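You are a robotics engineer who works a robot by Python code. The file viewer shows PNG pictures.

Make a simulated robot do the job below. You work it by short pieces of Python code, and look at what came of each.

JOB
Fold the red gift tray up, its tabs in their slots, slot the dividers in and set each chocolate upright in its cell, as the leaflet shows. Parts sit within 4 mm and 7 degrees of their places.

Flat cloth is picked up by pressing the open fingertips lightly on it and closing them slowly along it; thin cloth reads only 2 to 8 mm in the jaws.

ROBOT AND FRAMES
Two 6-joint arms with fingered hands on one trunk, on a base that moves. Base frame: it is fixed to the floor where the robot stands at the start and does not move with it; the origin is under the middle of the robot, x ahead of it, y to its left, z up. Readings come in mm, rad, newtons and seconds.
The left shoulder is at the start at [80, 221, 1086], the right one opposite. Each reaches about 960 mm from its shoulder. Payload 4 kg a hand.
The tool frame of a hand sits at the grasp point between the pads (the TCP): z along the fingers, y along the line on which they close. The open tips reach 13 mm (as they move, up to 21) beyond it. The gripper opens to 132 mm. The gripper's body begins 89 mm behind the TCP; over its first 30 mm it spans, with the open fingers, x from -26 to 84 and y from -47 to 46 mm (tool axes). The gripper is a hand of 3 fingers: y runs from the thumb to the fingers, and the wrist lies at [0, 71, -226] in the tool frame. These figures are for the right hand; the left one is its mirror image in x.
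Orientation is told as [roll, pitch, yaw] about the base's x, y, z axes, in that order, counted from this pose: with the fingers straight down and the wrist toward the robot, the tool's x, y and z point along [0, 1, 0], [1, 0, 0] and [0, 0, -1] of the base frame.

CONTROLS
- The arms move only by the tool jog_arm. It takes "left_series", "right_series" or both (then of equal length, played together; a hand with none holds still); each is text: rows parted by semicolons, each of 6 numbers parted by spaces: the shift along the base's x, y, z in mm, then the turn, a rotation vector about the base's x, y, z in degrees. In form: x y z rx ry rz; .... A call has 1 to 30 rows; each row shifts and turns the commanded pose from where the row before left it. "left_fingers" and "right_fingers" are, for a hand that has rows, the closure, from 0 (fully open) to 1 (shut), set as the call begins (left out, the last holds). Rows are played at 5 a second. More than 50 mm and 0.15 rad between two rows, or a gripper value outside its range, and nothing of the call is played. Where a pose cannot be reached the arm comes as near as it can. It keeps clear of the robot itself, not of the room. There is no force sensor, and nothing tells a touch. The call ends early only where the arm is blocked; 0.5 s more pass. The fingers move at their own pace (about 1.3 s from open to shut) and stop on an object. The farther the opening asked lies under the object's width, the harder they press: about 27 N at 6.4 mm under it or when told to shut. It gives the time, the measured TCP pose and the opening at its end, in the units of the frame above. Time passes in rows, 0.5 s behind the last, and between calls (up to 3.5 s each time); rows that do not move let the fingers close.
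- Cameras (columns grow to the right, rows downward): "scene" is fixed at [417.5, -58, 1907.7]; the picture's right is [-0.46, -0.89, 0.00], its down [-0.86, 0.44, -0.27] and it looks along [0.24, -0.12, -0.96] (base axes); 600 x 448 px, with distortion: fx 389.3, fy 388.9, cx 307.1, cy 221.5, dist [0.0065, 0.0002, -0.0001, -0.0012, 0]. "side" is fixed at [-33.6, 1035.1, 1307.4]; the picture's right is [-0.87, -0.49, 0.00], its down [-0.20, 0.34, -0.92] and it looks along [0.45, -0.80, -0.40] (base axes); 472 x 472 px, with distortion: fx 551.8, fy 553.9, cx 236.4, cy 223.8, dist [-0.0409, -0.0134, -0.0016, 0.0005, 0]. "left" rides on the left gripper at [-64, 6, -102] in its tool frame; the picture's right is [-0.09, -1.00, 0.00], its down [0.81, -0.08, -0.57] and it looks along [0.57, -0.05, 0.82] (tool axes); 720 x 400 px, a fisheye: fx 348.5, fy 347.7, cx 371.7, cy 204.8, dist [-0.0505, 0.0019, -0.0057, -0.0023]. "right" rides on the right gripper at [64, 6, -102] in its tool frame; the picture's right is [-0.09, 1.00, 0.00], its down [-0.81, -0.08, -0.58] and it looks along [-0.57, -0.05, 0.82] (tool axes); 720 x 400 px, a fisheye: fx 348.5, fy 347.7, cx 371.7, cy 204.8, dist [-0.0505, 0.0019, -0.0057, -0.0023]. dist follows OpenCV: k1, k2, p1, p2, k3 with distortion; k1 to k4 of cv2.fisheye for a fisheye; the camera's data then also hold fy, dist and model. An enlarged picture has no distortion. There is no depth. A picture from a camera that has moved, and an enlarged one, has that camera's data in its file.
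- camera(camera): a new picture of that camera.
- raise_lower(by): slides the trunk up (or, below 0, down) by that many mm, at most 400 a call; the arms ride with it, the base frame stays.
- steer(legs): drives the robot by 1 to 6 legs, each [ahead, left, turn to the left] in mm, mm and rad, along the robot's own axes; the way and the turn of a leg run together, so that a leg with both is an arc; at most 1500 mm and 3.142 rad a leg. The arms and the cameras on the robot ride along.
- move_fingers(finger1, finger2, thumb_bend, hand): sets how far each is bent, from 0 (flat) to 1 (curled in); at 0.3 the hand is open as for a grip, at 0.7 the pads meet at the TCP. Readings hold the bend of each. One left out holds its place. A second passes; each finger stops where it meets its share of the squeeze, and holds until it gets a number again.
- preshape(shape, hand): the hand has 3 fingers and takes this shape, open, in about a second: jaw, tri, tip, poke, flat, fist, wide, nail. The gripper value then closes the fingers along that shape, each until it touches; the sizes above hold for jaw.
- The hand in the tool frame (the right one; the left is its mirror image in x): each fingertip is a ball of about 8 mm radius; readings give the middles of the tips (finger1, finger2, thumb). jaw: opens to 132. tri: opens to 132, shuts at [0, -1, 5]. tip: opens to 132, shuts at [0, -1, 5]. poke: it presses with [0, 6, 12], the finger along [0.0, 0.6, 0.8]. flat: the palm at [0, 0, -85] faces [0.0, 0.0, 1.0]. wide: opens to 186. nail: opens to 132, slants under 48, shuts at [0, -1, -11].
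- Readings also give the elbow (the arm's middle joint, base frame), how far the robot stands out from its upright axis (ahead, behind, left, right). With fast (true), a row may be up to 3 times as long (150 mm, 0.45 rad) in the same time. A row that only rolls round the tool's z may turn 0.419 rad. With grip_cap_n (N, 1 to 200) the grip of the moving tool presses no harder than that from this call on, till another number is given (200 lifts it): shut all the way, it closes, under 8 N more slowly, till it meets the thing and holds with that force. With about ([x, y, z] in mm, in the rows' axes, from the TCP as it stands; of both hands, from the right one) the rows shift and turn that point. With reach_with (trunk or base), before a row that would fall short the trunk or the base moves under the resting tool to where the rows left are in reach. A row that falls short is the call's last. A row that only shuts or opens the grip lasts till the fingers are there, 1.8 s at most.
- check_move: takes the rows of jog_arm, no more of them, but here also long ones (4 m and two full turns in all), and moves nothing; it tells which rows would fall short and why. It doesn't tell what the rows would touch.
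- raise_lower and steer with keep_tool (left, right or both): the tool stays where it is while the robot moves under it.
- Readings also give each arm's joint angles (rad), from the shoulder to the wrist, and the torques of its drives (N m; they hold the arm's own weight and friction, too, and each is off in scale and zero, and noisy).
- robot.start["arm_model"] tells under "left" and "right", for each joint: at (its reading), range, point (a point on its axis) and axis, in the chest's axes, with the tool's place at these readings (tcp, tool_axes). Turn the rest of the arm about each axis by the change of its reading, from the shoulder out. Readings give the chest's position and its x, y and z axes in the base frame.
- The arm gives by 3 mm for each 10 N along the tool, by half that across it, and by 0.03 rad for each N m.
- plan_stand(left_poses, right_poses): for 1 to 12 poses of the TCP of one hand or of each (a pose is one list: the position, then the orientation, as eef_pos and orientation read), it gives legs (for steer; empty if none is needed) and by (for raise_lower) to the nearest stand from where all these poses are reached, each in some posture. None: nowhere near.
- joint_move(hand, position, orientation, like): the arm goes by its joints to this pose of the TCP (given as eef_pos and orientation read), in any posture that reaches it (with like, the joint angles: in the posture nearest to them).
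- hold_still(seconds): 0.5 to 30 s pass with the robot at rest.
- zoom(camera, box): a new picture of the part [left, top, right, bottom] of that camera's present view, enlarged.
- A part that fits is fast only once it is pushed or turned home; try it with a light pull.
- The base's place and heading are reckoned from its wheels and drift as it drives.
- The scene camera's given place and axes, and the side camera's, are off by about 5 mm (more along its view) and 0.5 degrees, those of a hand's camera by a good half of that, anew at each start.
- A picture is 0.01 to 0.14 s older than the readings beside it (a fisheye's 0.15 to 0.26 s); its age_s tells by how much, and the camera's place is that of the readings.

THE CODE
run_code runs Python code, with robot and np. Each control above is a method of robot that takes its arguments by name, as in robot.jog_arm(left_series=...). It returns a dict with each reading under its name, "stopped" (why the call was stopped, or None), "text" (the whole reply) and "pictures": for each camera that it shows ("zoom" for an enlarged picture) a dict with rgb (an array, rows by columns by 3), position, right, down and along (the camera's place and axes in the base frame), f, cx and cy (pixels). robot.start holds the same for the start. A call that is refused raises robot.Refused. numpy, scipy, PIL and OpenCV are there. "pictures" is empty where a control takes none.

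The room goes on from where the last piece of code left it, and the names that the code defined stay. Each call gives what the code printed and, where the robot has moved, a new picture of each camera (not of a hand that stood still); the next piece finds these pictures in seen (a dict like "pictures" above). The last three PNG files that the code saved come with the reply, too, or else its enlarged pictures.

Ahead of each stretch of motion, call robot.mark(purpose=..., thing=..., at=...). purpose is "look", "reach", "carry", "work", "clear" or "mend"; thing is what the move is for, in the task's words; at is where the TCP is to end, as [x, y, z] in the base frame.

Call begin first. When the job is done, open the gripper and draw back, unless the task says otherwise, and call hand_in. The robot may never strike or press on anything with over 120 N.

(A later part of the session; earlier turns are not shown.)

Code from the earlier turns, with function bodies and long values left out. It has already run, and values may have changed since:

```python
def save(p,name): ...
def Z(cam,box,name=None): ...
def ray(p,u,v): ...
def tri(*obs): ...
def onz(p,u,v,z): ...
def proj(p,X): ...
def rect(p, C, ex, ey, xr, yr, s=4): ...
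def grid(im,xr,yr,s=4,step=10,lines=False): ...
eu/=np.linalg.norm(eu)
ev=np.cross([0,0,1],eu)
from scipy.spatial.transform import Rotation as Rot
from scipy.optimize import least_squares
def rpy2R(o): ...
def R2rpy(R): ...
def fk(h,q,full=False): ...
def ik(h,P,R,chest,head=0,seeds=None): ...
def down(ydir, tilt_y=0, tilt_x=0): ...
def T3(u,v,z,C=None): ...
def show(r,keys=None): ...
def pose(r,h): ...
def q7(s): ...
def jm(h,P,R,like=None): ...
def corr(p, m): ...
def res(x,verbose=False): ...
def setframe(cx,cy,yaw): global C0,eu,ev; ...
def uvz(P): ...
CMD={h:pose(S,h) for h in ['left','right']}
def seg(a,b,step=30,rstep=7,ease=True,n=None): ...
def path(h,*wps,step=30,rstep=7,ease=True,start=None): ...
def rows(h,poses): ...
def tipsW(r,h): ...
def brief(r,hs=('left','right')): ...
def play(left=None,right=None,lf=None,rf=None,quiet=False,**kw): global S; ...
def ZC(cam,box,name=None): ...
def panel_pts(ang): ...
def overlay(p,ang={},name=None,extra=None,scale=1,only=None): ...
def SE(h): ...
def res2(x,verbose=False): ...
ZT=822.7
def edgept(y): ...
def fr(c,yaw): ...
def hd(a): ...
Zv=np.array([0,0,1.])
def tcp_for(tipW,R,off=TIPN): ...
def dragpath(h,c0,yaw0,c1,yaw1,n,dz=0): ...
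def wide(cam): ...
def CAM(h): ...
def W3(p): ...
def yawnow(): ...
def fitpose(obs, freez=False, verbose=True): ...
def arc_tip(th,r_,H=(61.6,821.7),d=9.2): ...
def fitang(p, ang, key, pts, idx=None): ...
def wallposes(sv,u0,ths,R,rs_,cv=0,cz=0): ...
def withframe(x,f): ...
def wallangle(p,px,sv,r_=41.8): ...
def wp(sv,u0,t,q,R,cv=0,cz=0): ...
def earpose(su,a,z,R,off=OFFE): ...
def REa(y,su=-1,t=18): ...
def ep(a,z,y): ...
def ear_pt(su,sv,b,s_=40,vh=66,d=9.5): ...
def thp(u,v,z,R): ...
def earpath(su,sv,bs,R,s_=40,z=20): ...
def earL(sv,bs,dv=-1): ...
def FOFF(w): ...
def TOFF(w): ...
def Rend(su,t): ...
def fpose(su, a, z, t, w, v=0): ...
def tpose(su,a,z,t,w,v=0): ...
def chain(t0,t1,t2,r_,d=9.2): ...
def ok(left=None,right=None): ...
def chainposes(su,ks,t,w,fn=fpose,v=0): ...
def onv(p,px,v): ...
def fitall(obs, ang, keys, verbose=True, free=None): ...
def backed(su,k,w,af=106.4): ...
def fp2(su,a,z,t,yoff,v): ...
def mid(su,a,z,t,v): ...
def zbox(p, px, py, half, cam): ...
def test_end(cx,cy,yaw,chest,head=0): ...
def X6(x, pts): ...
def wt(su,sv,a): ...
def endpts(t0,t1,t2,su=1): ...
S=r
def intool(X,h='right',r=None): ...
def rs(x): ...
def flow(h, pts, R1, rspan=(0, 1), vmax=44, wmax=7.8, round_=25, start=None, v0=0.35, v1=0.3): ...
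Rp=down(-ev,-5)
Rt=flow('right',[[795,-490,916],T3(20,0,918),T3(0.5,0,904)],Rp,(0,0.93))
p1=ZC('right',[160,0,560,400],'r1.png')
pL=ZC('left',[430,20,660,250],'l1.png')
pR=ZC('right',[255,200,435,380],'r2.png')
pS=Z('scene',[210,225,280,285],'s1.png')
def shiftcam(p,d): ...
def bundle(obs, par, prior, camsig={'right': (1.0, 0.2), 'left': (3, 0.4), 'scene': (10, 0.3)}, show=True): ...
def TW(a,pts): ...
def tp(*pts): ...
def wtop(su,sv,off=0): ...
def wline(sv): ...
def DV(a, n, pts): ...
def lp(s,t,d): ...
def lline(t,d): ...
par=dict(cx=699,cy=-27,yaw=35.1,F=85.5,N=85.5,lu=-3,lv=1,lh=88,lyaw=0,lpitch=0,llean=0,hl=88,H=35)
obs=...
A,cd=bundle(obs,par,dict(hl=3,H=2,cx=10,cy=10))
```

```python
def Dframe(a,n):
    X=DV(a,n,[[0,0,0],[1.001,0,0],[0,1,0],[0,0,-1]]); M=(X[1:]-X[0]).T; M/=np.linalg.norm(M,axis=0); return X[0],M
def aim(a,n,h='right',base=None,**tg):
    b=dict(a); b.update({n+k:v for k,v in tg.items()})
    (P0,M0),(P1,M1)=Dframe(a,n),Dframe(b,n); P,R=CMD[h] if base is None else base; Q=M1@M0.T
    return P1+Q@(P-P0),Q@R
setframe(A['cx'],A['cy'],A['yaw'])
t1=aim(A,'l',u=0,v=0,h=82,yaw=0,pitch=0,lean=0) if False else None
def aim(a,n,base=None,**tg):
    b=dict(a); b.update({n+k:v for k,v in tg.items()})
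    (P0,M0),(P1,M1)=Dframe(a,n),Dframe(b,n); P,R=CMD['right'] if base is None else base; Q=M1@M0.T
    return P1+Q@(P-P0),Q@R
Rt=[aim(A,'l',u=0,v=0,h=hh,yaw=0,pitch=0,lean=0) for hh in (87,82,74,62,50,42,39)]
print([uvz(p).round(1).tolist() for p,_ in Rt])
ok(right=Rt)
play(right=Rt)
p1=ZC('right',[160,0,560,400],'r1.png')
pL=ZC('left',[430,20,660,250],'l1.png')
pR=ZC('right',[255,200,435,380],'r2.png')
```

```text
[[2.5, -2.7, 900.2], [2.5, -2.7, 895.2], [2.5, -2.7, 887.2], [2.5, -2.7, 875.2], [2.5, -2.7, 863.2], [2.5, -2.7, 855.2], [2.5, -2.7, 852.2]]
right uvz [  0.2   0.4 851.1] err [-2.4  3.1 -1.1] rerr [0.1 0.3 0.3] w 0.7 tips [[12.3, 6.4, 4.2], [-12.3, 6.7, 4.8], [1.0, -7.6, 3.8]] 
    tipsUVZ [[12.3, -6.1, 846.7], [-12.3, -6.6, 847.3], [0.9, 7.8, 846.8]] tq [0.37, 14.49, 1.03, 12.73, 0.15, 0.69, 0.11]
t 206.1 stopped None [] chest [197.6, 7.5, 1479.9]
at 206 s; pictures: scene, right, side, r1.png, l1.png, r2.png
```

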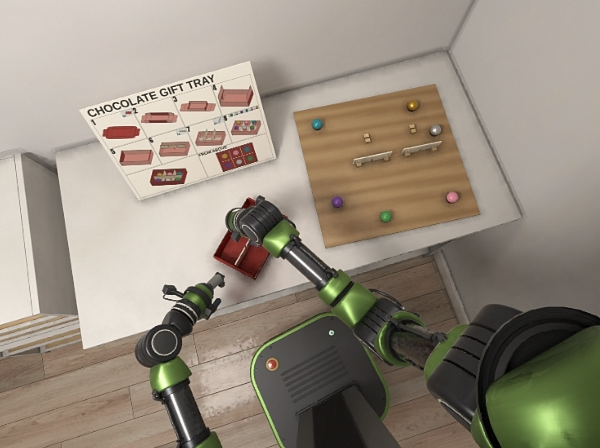

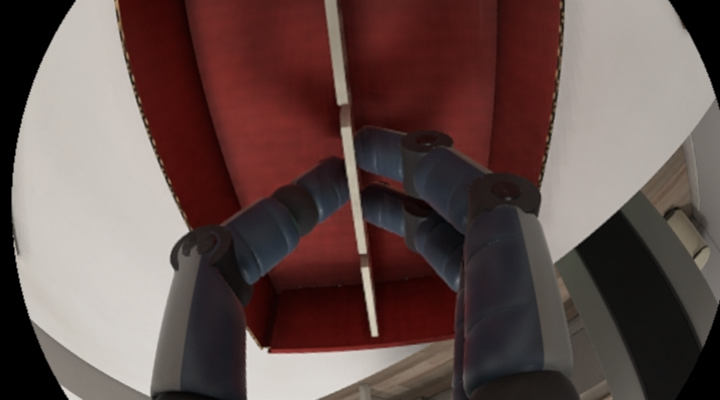

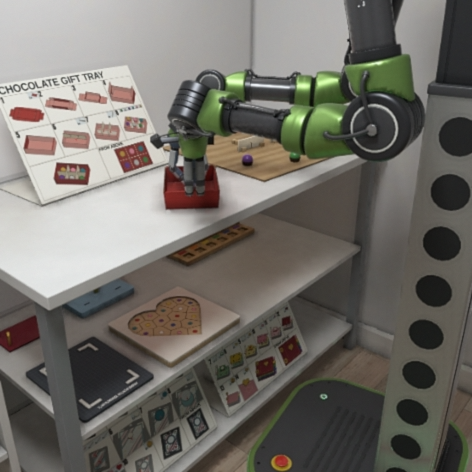

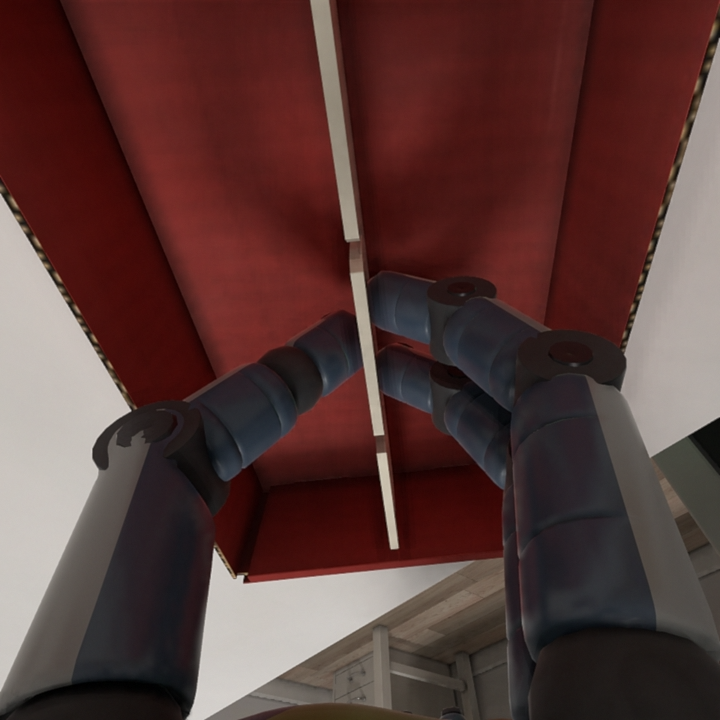

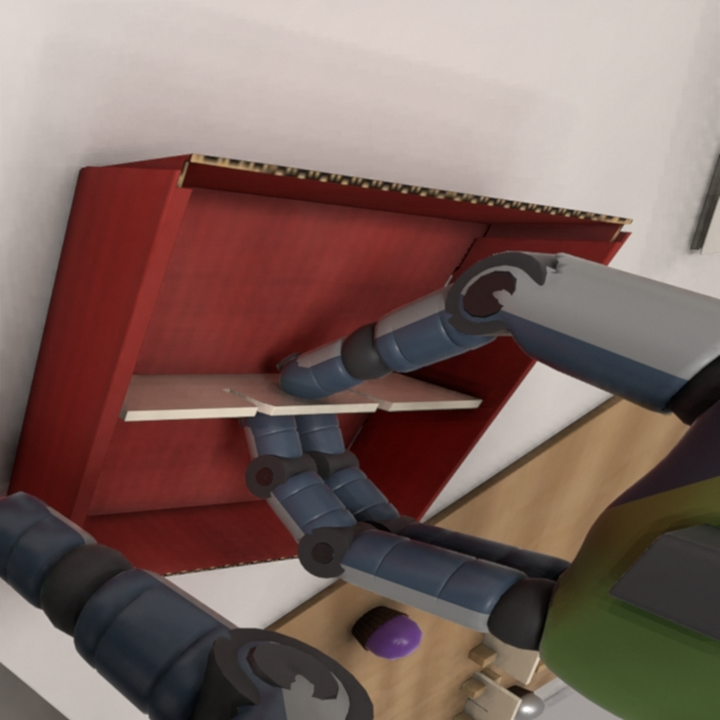

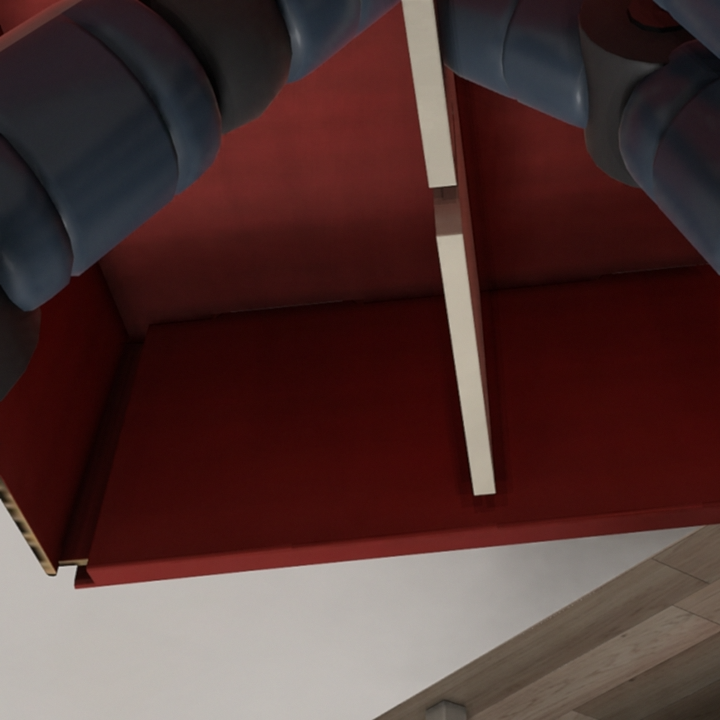

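```python
TL=[(tp([-97.4,62.2,-1]),81,168),(wtop(-1,1,1),191,156),(wtop(1,1),632,221),(tp([97.4,62.2,42.4]),631,234)]
fl=lambda sv: tp([-40,sv*60.6,0],[60,sv*60.6,0])
par=dict(cx=699.4,cy=-26.7,yaw=35.3,F=85,N=85.3,lu=0,lv=0,lh=38,lyaw=0,lpitch=0,llean=0,hl=88,H=35.7)
obs=[('left',pL,TL+[(lp(-1,0,0),126,416),(lp(1,0,0),479,404),(lp(-34.3,0,0),256,411),(lp(26.3,0,0),377,408),(lline(1.5,1),140,375),(lline(1.5,1),270,374),(lp(1,1.5,1),403,374)]),
     ('right',pR,[(lp(-1,0,0),485,494),(lp(-34.3,0,0),450,234),(lp(-26.3,0,0),442,187),(tp([-97.4,62.2,42.4]),75,587),(wtop(-1,1),52,573),(tp([-90.3,30,0],[-90.3,-30,0]),400,297),(tp([-90.3,30,0],[-90.3,-30,0]),690,267),(tp([-97.4,30,42.9],[-97.4,-30,42.9]),660,532),(lp(-1,-1.5,1),481,295)]),
     ('right',p1,[(lline(0,0),319,0),(lp(34.3,0,0),351,240),(lp(26.3,0,0),356,257),(lline(-1.5,1),336,0),(wline(1),0,185),(wline(1),130,405),(wline(-1),715,45),(wline(-1),625,352),(fl(1),62,0),(fl(1),217,378),(fl(-1),593,0),(fl(-1),546,325)])]
A,cd=bundle(obs,par,dict(hl=.5,H=.7,cx=10,cy=10))
```

```text
{'cx': '698.3±1.1', 'cy': '-26.2±1.2', 'yaw': '35.3±0.2', 'F': '84.5±0.4', 'N': '83.9±0.6', 'lu': '1.3±0.5', 'lv': '1.3±0.3', 'lh': '39.3±0.4', 'lyaw': '-0.1±0.1', 'lpitch': '-0.3±0.2', 'llean': '0.2±0.4', 'hl': '88.0±0.4', 'H': '35.0±0.4'}
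left [-0.3  0.9  1.7 -0.1  0.7  0.1] res mm [-0.   0.3  0.1 -0.3 -1.6  0.   1.1 -0.1  0.  -0.1  1.4  0.2 -0.2  0.3  0.2 -0.2  0.  -0.1 -1.8 -0.3]
right [ 0.  -0.1  0.8 -0.  -0.1 -0. ] res mm [ 0.  -0.2 -0.1  0.1  0.1 -0.2  0.4  0.7 -0.3 -0.5  0.3  0.3 -0.6 -0.1  0.2]
right [ 0.  -0.1  0.8 -0.  -0.1 -0. ] res mm [-0.   0.1 -1.   0.1  3.1  0.1 -0.1 -0.4 -0.1  0.1  0.6 -0.  -0.4  0.5]
at 206 s; pictures: none, as the robot has not moved
```

```python
Rt=[aim(A,'l',u=0.2,v=0.1,h=hh,yaw=0,pitch=0,lean=0) for hh in (37.5,35.5,34.3)]
play(right=Rt)
robot.mark(purpose='clear',thing='long divider',at=[float(x) for x in CMD['right'][0]+55*Zv])
play(right=[CMD['right']],rf=1-18/185)
p1=ZC('right',[160,0,560,400],'r1.png')
pL=ZC('left',[430,20,660,250],'l1.png')
```

```text
right uvz [ -0.8  -0.1 848.9] err [-2.3  3.7  1.7] rerr [-0.   0.1  0.3] w 0.8 tips [[12.3, 6.4, 4.2], [-12.7, 6.1, 4.2], [1.0, -7.6, 3.8]] 
    tipsUVZ [[11.4, -6.6, 844.6], [-13.6, -6.6, 845.5], [-0.1, 7.3, 844.7]] tq [0.26, 11.75, 0.87, 8.98, 0.15, 0.42, 0.11]
t 207.0 stopped None [] chest [196.4, 8.8, 1479.9]
right uvz [ -1.8  -0.8 847.2] err [-3.3  3.1 -0. ] rerr [0.1 0.2 0.3] w 18.0 tips [[11.9, 16.7, 5.2], [-12.5, 16.1, 4.5], [-0.6, -18.1, 4.1]] 
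    tipsUVZ [[10.1, -17.6, 842.4], [-14.3, -17.2, 844.0], [-2.8, 17.1, 842.2]] tq [0.57, 15.64, 0.97, 11.66, 0.31, 0.61, 0.04]
t 208.2 stopped None [] chest [197.4, 8.6, 1479.7]
at 208 s; pictures: scene, right, side, r1.png, l1.png
```

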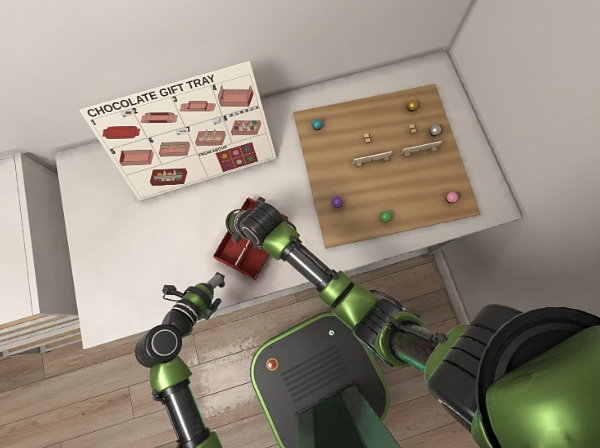

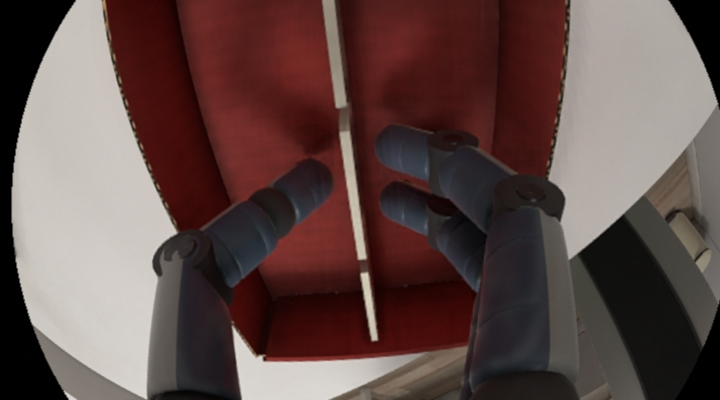

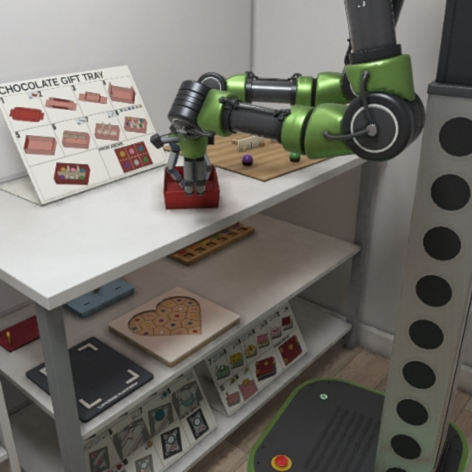

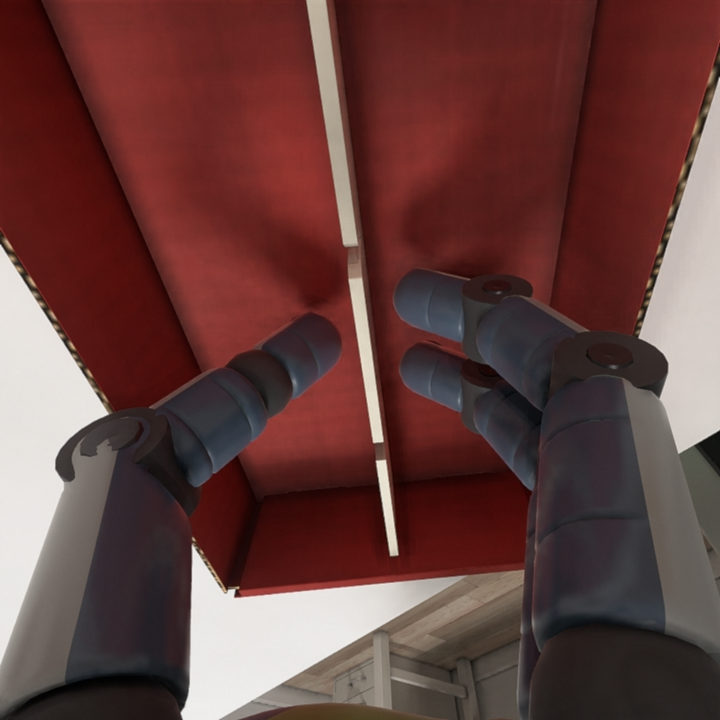

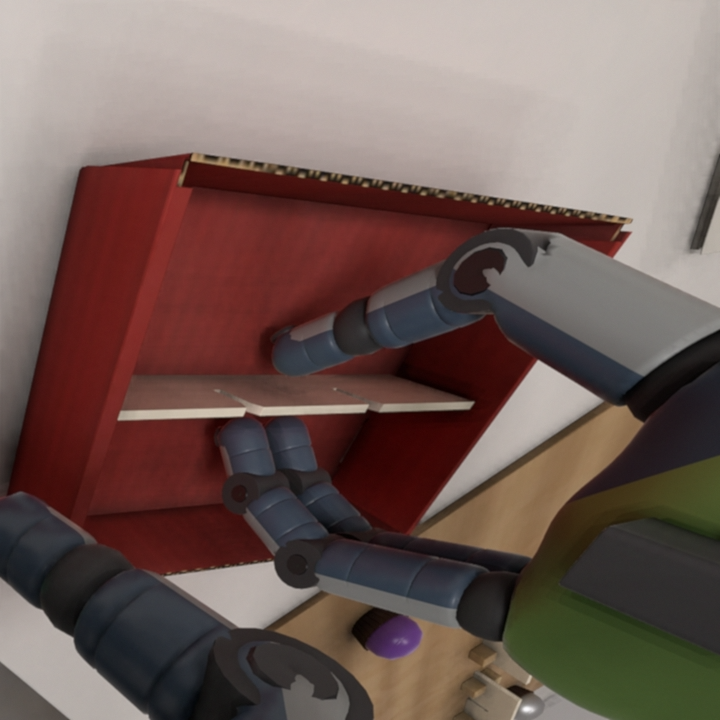

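```python
CMD['right']=(CMD['right'][0]+[0.4,3.3,0],CMD['right'][1])
Pr,Rr=CMD['right']
cA=np.array([753,-445,0.]); ex=hd(-105)
Pa=cA-30*ex+np.array([0,0,905.])
Rd=down(-hd(-13))
up=seg(CMD['right'],(Pr+30*Zv,Rr),n=2,ease=False); up[0]=(Pr+12*Zv,Rr)
Rt=up+flow('right',[Pr+66*Zv,Pa+[-4,25,8],Pa],Rd,(0.05,1.0),start=up[-1],v0=0.6,round_=20)
print([p.round(0).tolist() for p,_ in Rt])
ok(right=Rt)
ok(right=Rt+[(Pa-50*Zv,Rd)])
robot.mark(purpose='reach',thing='first short divider',at=[float(x) for x in Pa-50*Zv])
play(right=Rt,rf=1-24/185)
print(S['right_joint angles'])
p1=ZC('right',[160,0,560,400],'r1.png')
```

```text
[[697.0, -27.0, 859.0], [697.0, -27.0, 877.0], [698.0, -30.0, 904.0], [703.0, -61.0, 913.0], [710.0, -101.0, 913.0], [716.0, -141.0, 913.0], [722.0, -180.0, 913.0], [729.0, -220.0, 913.0], [735.0, -260.0, 913.0], [742.0, -300.0, 913.0], [748.0, -339.0, 913.0], [754.0, -375.0, 913.0], [758.0, -400.0, 910.0], [761.0, -416.0, 905.0]]
right uvz [ 353.9 -174.3  905.5] err [0.5 0.3 0.5] rerr [0.6 0.2 0.2] w 24.1 tips [[11.9, 20.6, 5.0], [-11.7, 20.0, 4.8], [-0.3, -21.0, 4.1]] 
    tipsUVZ [[346.5, -197.0, 900.5], [331.1, -179.0, 900.9], [369.2, -160.1, 901.3]] tq [0.56, 18.79, 1.07, 12.11, 0.09, 0.77, 0.06]
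t 211.5 stopped None [] chest [196.3, 7.5, 1479.1]
[0.415, 0.208, 0.0, 1.506, 0.157, -1.035, 2.909]
at 211 s; pictures: scene, right, side, r1.png
```

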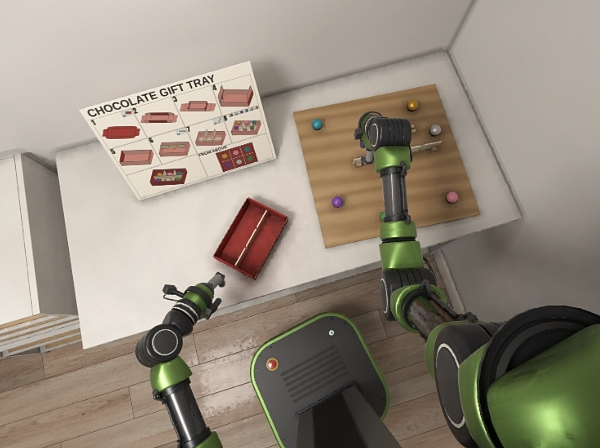

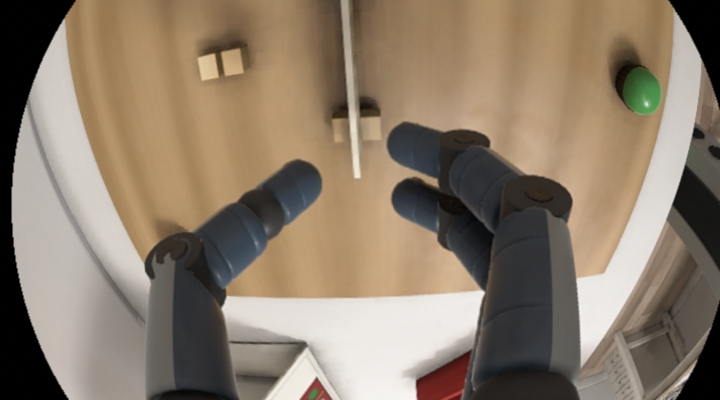

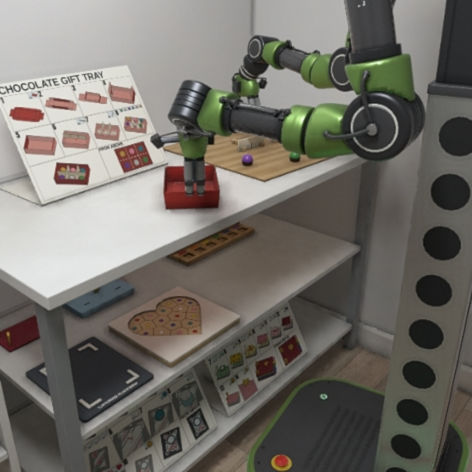

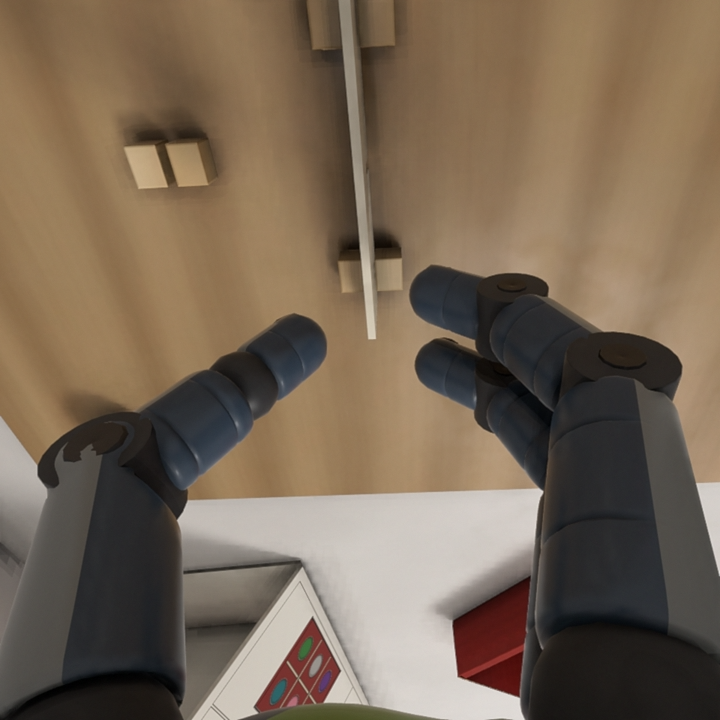

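```python
e1=onz(p1,371.5,339,862); e2=onz(p1,346,0,862); dd=e2-e1; hdg=np.degrees(np.arctan2(dd[1],dd[0]))+90
print(e1,e2,hdg,intool([e1,e2]).round(1))
ex=hd(hdg-90); cA=e1+57.7*ex; Pm=pose(S,'right')[0]
Pg=cA-30*ex+(CMD['right'][0]-Pm); Pg[2]=855.3
Rd=down(-hd(hdg))
Rt=seg(CMD['right'],(Pg,Rd),n=4)
print(Pg); ok(right=Rt)
play(right=Rt)
print(S['right_joint angles'])
p1=ZC('right',[260,50,460,250],'r1.png')
pL=ZC('left',[430,20,660,250],'l1.png')
pS=Z('scene',[205,190,300,285],'s1.png')
```

```text
[ 770.83 -396.5   862.  ] [ 743.08 -494.02  862.  ] -15.88283703055798 [[-21.   -5.1  43.7]
 [ 80.2   0.4  42.8]]
[ 762.71 -422.86  855.3 ]
right uvz [ 361.7 -177.2  854.5] err [ 1.6 -0.2 -0.8] rerr [-0.   0.1  0.1] w 24.1 tips [[11.9, 20.6, 5.0], [-11.7, 20.0, 4.8], [-0.3, -21.0, 4.1]] 
    tipsUVZ [[353.1, -199.4, 849.5], [338.8, -180.7, 849.7], [377.8, -163.7, 850.4]] tq [0.37, 18.41, 1.22, 12.65, 0.02, 0.79, 0.05]
t 212.8 stopped None [] chest [196.3, 7.7, 1479.1]
[0.419, 0.223, 0.0, 1.337, 0.129, -0.873, 2.939]
at 213 s; pictures: scene, right, side, r1.png, l1.png, s1.png
```

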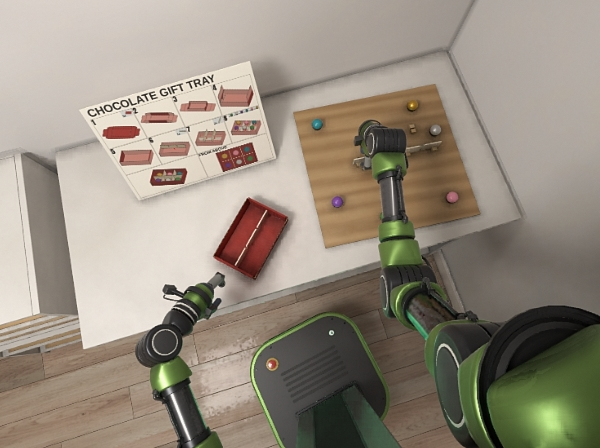

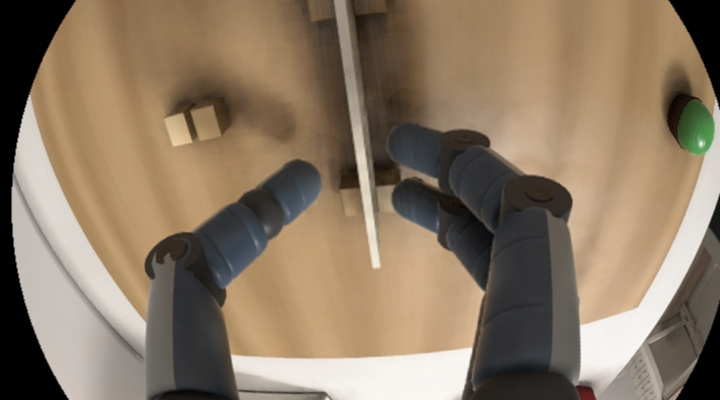

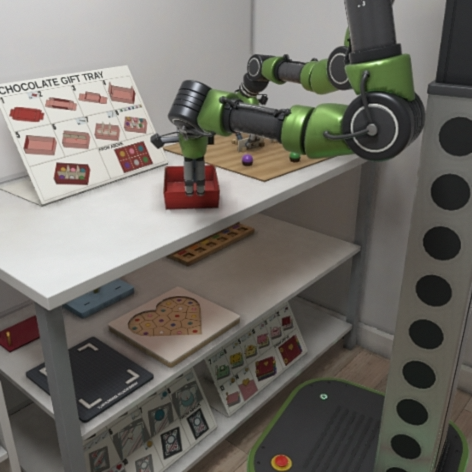

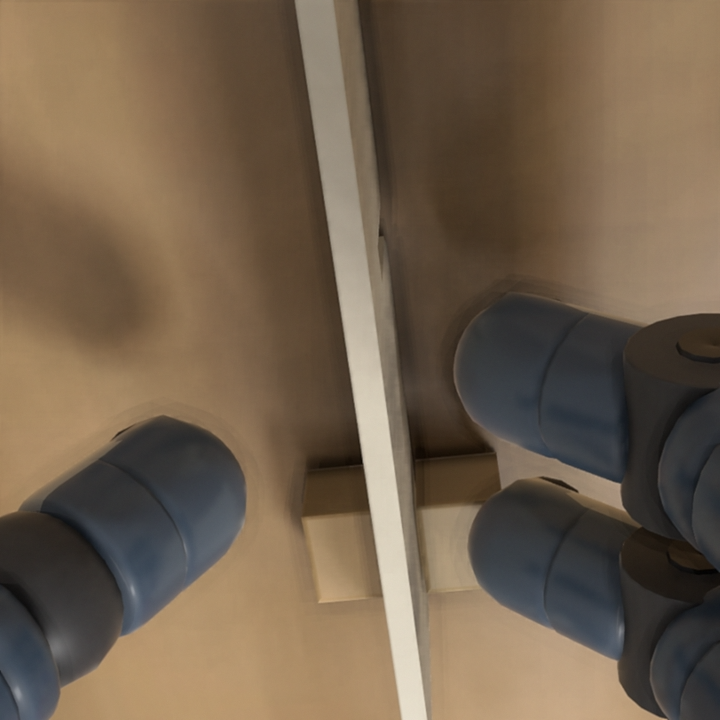

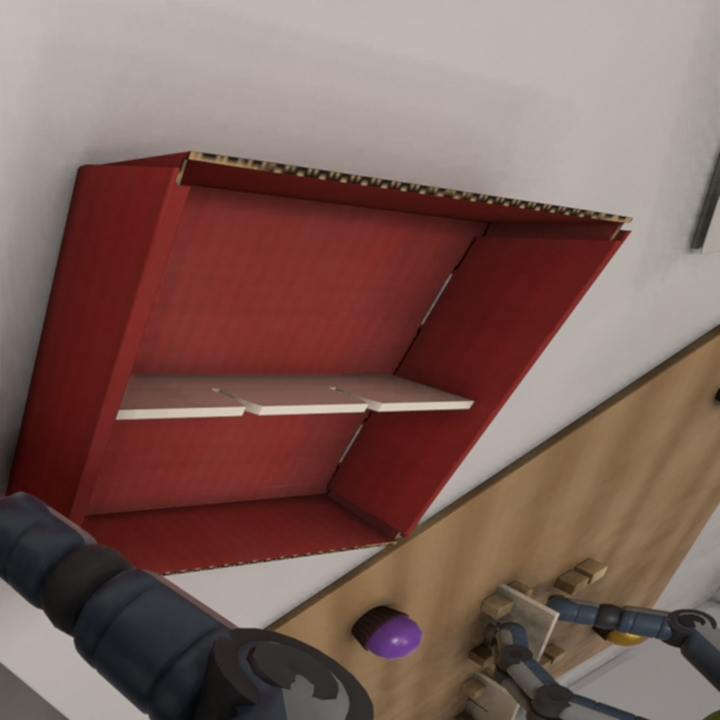

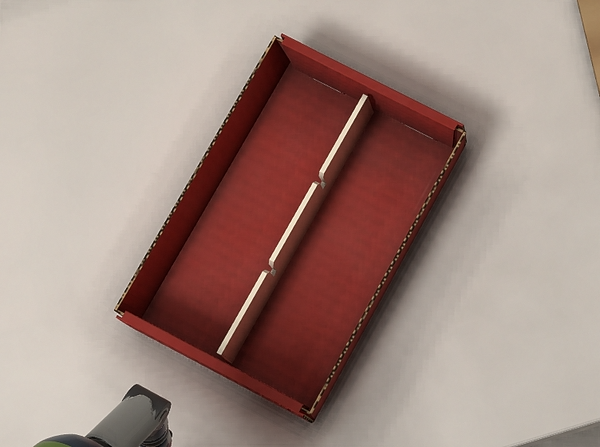

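```python
print(intool([onz(p1,313,0,862),onz(p1,413,718,862)]).round(1))
setframe(698.8,-26.5,35.3)
robot.mark(purpose='carry',thing='first short divider',at=[float(x) for x in T3(30.3,-30,850)])
play(right=[CMD['right']]*4,rf=1.0,grip_cap_n=14,quiet=True)
Pr,Rr=CMD['right']
up=[(Pr+z*Zv,Rr) for z in (6,18,36)]
Rp=down(eu,-3); Pt=T3(30.3,-30,895)
Rt=up+flow('right',[Pr+62*Zv,Pt+[3,-25,22],Pt],Rp,(0.03,0.95),start=up[-1],v0=0.6,round_=20)
print(len(Rt)); ok(right=Rt); ok(right=Rt+[(Pt-48*Zv,Rp)])
play(right=Rt)
print(S['right_joint angles'])
p1=ZC('right',[160,0,560,400],'r1.png')
pL=ZC('left',[430,20,660,250],'l1.png')
```

```text
[[ 51.7   3.7  -7.4]
 [-25.3   4.6  -7.5]]
25
right uvz [ 30.9 -28.6 895.8] err [0.6 1.4 0.8] rerr [0.2 0.1 0.1] w 0.2 tips [[12.4, 7.4, 5.4], [-12.2, 6.9, 5.4], [-0.4, -8.0, 1.9]] 
    tipsUVZ [[38.6, -16.2, 890.8], [38.1, -40.8, 890.7], [23.0, -29.1, 893.5]] tq [0.47, 17.45, 1.2, 11.59, 0.68, 0.06, 0.02]
t 220.2 stopped None [] chest [197.6, 7.8, 1479.1]
[-0.222, 0.216, 0.0, 1.477, 0.628, -1.911, 1.314]
at 220 s; pictures: scene, right, side, r1.png, l1.png
```

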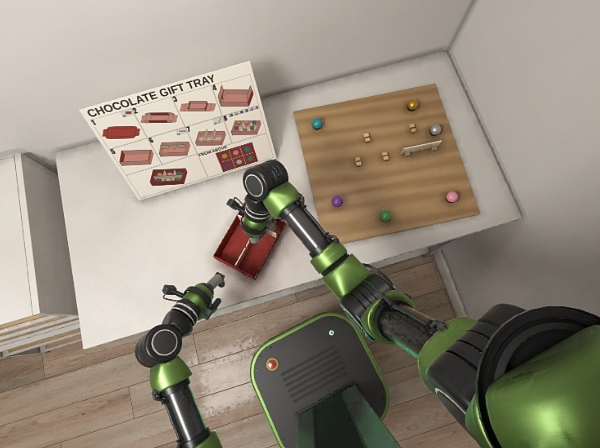

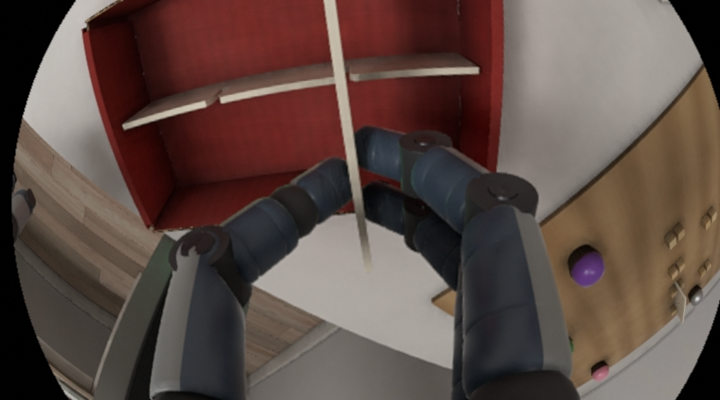

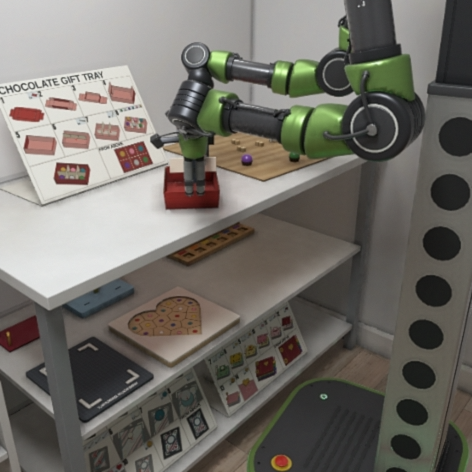

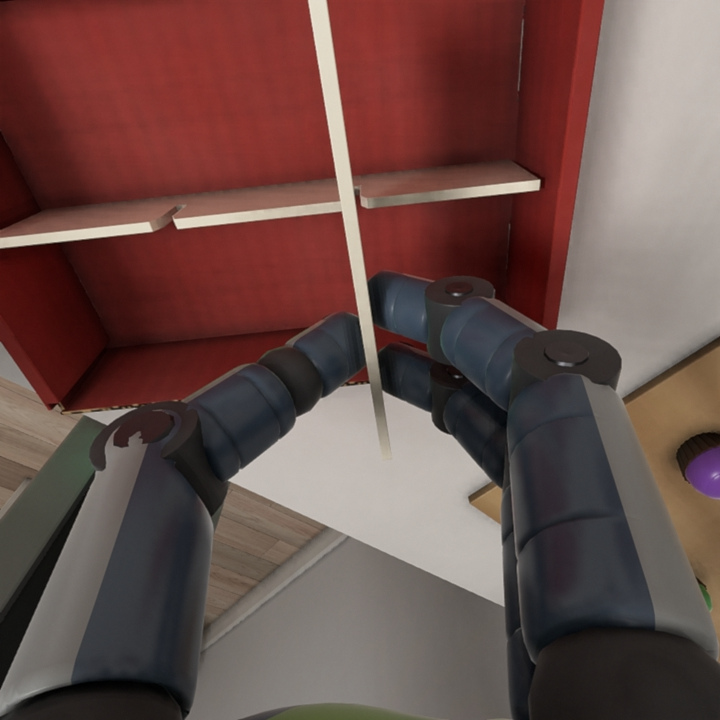

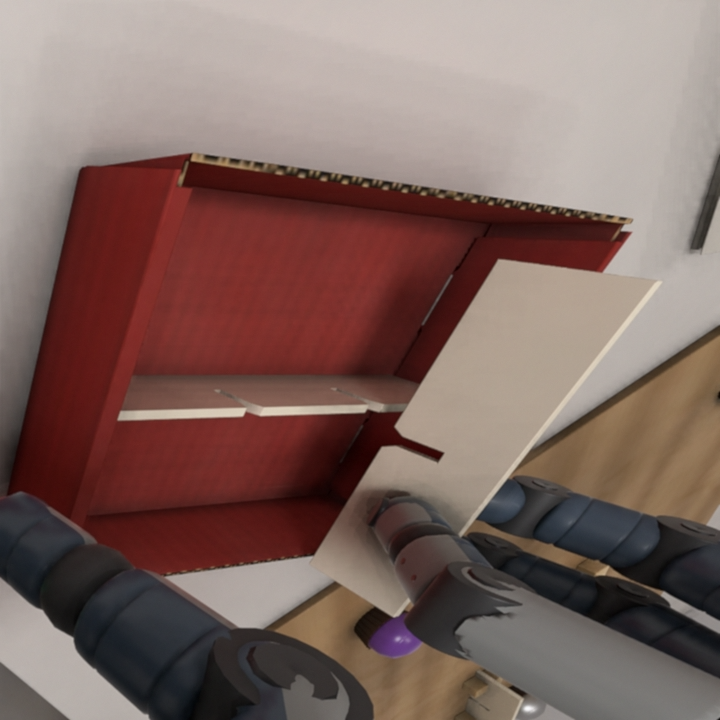

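```python
pR=ZC('right',[300,25,390,115],'r2.png')
pL2=ZC('left',[535,110,615,190],'l2.png')
```

```text
at 220 s; pictures: r2.png, l2.png
```

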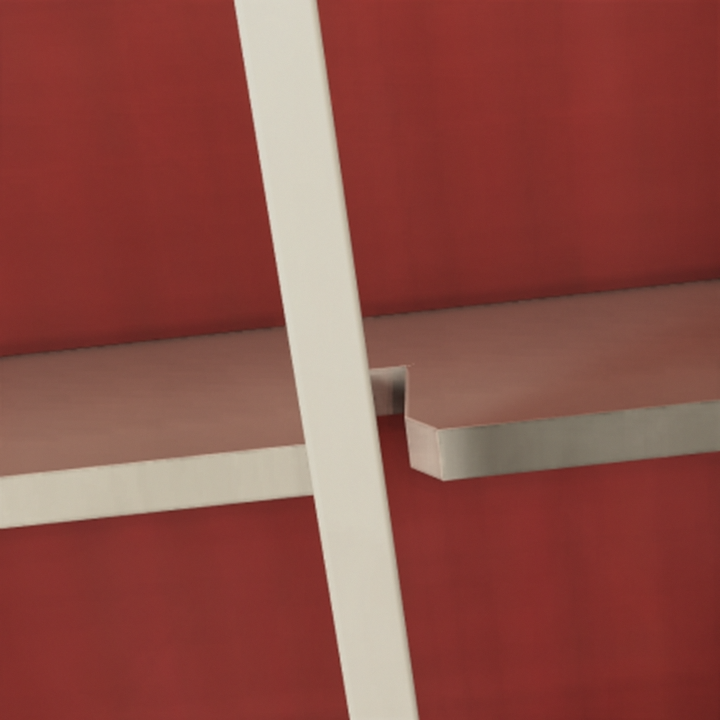

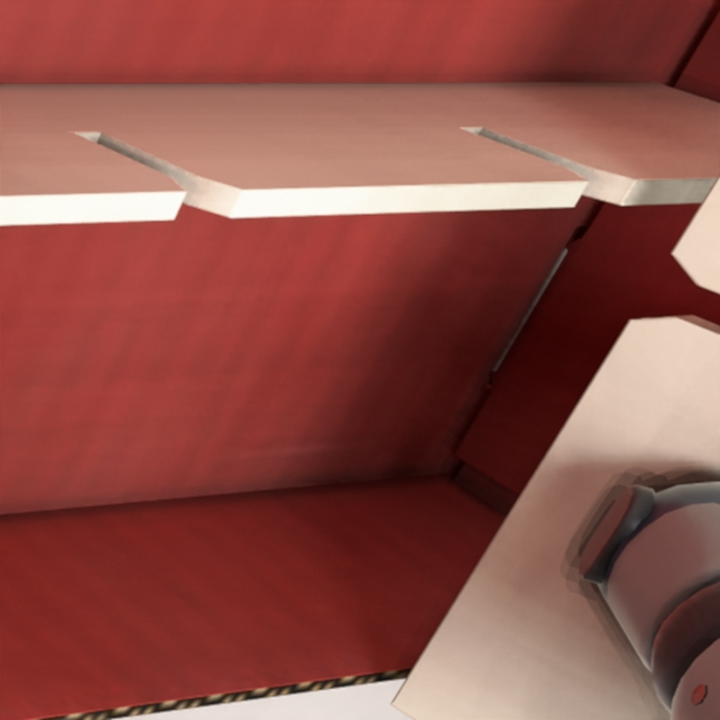

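```python
def sp_(n,s,t,d): return lambda a: DV(a,n,[[s*a['hs'] if abs(s)==1 else s,t,d*a['H']]])
def sline(n,t,d): return lambda a: DV(a,n,[[-30,t,d*a['H']],[40,t,d*a['H']]])
par=dict(cx=698.8,cy=-26.5,yaw=35.3,F=84.5,N=84.5,lu=0,lv=0,lh=35,lyaw=0,lpitch=0,llean=0,hl=88,H=35,hs=58,au=30,av=0,ah=80,ayaw=90,apitch=0,alean=0)
obs=[('left',pL,TL+[(sp_('a',1,1.5,1),498,260),(sp_('a',1,1.5,0),656,281),(sp_('a',-1,1.5,1),313,563),(sp_('a',-1,1.5,0),395,615),(sp_('a',0,1.5,.49),442,457.5),(lline(1.5,1),140,375),(lline(0,0),122,415)]),
     ('left',pL2,[(lp(-34.3,1.5,0),186,191),(lp(-26.3,1.5,0),240,189),(lp(-26.3,-1.5,0),231,217),(lp(26.3,1.5,0),586,182),(lp(34.3,1.5,0),633,179),(lp(34.3,-1.5,0),624,205),(lp(-30.3,1.5,.51),87,132),(lp(30.3,1.5,.51),471,128),(lp(1,1.5,1),668,85),(lline(1.5,1),0,84),
          (sp_('a',4,1.5,1),672,254),(sp_('a',-4,1.5,1),629,320),(sp_('a',-1,1.5,1),391,706),(tp([90.5,-60.6,0]),452,476),(fl(-1),0,515)]),
     ('right',pR,[(lp(34.3,1.5,0),438,429),(lp(34.3,-1.5,0),443,480),(lline(0,0),0,502),(lline(0,0),719,426),(lline(1.5,1),0,356),(lline(1.5,1),719,281),(lp(32.1,1.5,.51),408,365),(sline('a',0,0),276,0),(sline('a',0,0),385,719),(sline('a',0,1),276,0),(sline('a',0,1),385,719)]),
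     ('right',p1,[(lp(1,0,0),540,185),(lp(1,1.5,1),505,161),(lp(-34.3,0,0),153,227),(lp(-26.3,0,0),175,223),(sp_('a',-1,0,0),387,459),(sline('a',0,0),318,0),(wtop(-1,-1),58,410),(tp([-90.5,-60.6,0]),108,347),(tp([97.4,30,42.9],[97.4,-30,42.9]),604,0),(tp([97.4,30,42.9],[97.4,-30,42.9]),560,310),(tp([89.8,42.5,0]),523,17),(tp([89.8,22.5,0]),519,92),(fl(-1),310,329)])]
A,cd=bundle(obs,par,dict(hl=.5,H=.5,cx=10,cy=10,lh=.5,lpitch=.1,llean=.3,hs=1.5))
print('short slot mouth',uvz(DV(A,'a',[[0,0,35]])[0]).round(1),'long notch',uvz(DV(A,'l',[[30.3,0,0]])[0]).round(1))
```

```text
{'cx': '698.0±1.1', 'cy': '-24.3±1.1', 'yaw': '35.1±0.2', 'F': '85.5±0.5', 'N': '86.6±1.1', 'lu': '0.1±0.3', 'lv': '-0.7±0.2', 'lh': '35.0±0.3', 'lyaw': '-0.0±0.1', 'lpitch': '0.0±0.1', 'llean': '-0.2±0.2', 'hl': '88.4±0.4', 'H': '35.9±0.3', 'hs': '58.2±0.2', 'au': '31.8±0.4', 'av': '-7.6±0.4', 'ah': '82.5±0.4', 'ayaw': '90.7±0.3', 'apitch': '0.4±0.3', 'alean': '-4.1±0.4'}
left [-1.2  2.7  4.4  0.9  0.1 -0.1] res mm [ 0.4  0.5 -0.1 -0.3 -0.1  0.4  3.7 -1.1  0.  -0.1 -0.5 -0.1 -1.7  0.5 -0.7  0.5 -0.3 -0.  -0.3  0.2]
left [-1.2  2.7  4.4  0.9  0.1 -0.1] res mm [-0.3 -0.1  0.2 -0.  -0.3 -0.1  0.3 -0.2  0.5  0.1 -0.4 -0.1  0.2  0.2  0.4  0.1 -1.  -0.1 -0.3  0.1 -0.1  0.3  0.1  0.5 -0.3 -0.7 -0.  -0.1]
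right [ 0.1 -0.3 -0.3  0.  -0.1  0. ] res mm [ 0.   0.1  0.1 -0.   0.  -0.  -0.   0.1 -0.2  0.1 -0.1 -0.1  0.1  0.2]
right [ 0.1 -0.3 -0.3  0.  -0.1  0. ] res mm [-0.2  0.1  1.6 -0.6 -0.7 -0.4  0.4  0.1  0.   0.2 -0.  -0.3  0.2  2.1  0.   0.6 -0.1 -0.5  0.6 -0.8 -0.1  1. ]
short slot mouth [ 27.   -6.9 870.3] long notch [ 28.2  -0.2 857.7]
at 220 s; pictures: none, as the robot has not moved
```

```python
print(intool(DV(A,'a',[[0,0,0],[-A['hs'],0,0],[A['hs'],0,0],[0,0,35]])).round(1))
print(S['right_fingertips'])
pR2=ZC('right',[300,100,480,280],'r2.png')
pL3=ZC('left',[560,130,660,230],'l2.png')
tw=tipsW(S,'right'); q=shiftcam(pL3,cd['left']); print(proj(q,np.array(tw)).round(0), proj(pR2,np.array(tw)).round(0))
```

```text
[[ 21.6  -0.9  -9.5]
 [-36.7  -0.5  -9.1]
 [ 79.8  -1.4  -9.8]
 [ 21.8  -5.2  25.3]]
[[12.4, 7.4, 5.4], [-12.2, 6.9, 5.4], [-0.4, -8.0, 1.9]]
[[465. 296.]
 [370. 423.]
 [368. 380.]] [[314. 183.]
 [328. 402.]
 [166. 334.]]
at 220 s; pictures: r2.png, l2.png
```

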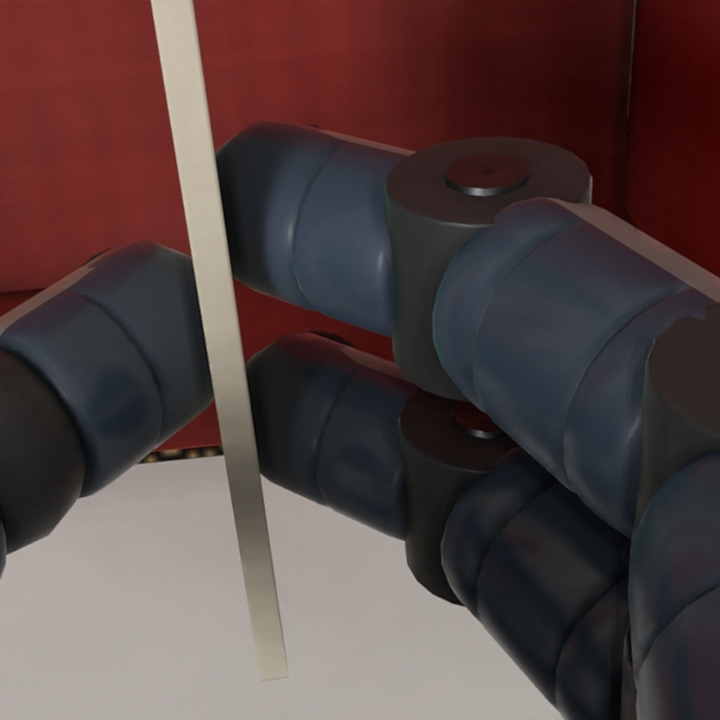

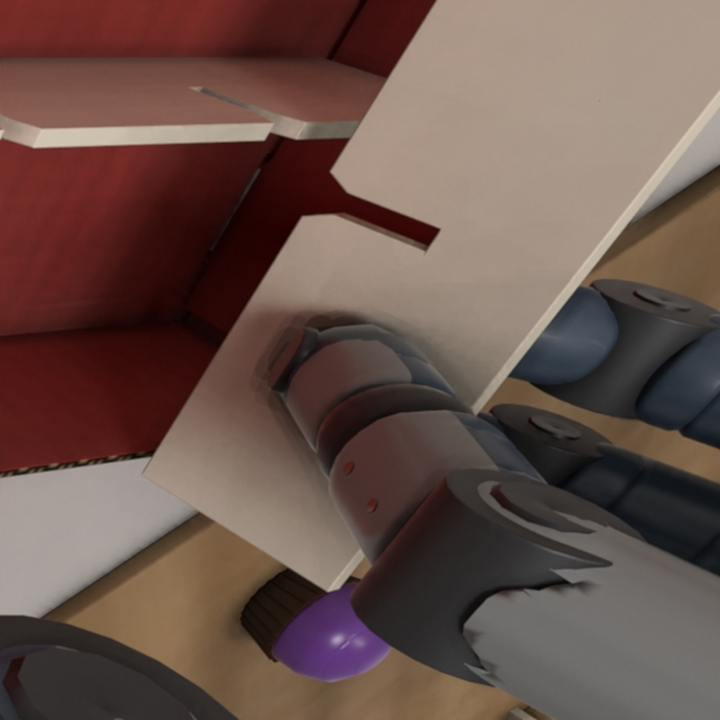

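```python
tg=dict(u=A['lu']+30.3,v=A['lv'],yaw=90,pitch=0,lean=0)
Rt=[aim(A,'a',**dict(tg,u=31,v=-3.5,lean=-2,h=81)),aim(A,'a',h=78,**tg),aim(A,'a',h=73,**tg)]
ok(right=Rt)
play(right=Rt)
pR=ZC('right',[300,45,390,135],'r2.png')
pL2=ZC('left',[535,110,615,190],'l2.png')
```

```text
right uvz [ 29.8 -22.2 886.7] err [0.5 0.9 1. ] rerr [-0.2  0.3  0.1] w 0.7 tips [[12.4, 7.4, 5.4], [-12.2, 6.9, 5.4], [-0.4, -8.0, 1.9]] 
    tipsUVZ [[38.0, -10.0, 882.1], [37.2, -34.6, 882.4], [22.1, -22.6, 883.8]] tq [0.67, 18.85, 0.81, 11.03, 0.57, 0.17, 0.02]
t 221.3 stopped None [] chest [197.7, 7.8, 1479.1]
at 221 s; pictures: scene, right, side, r2.png, l2.png
```

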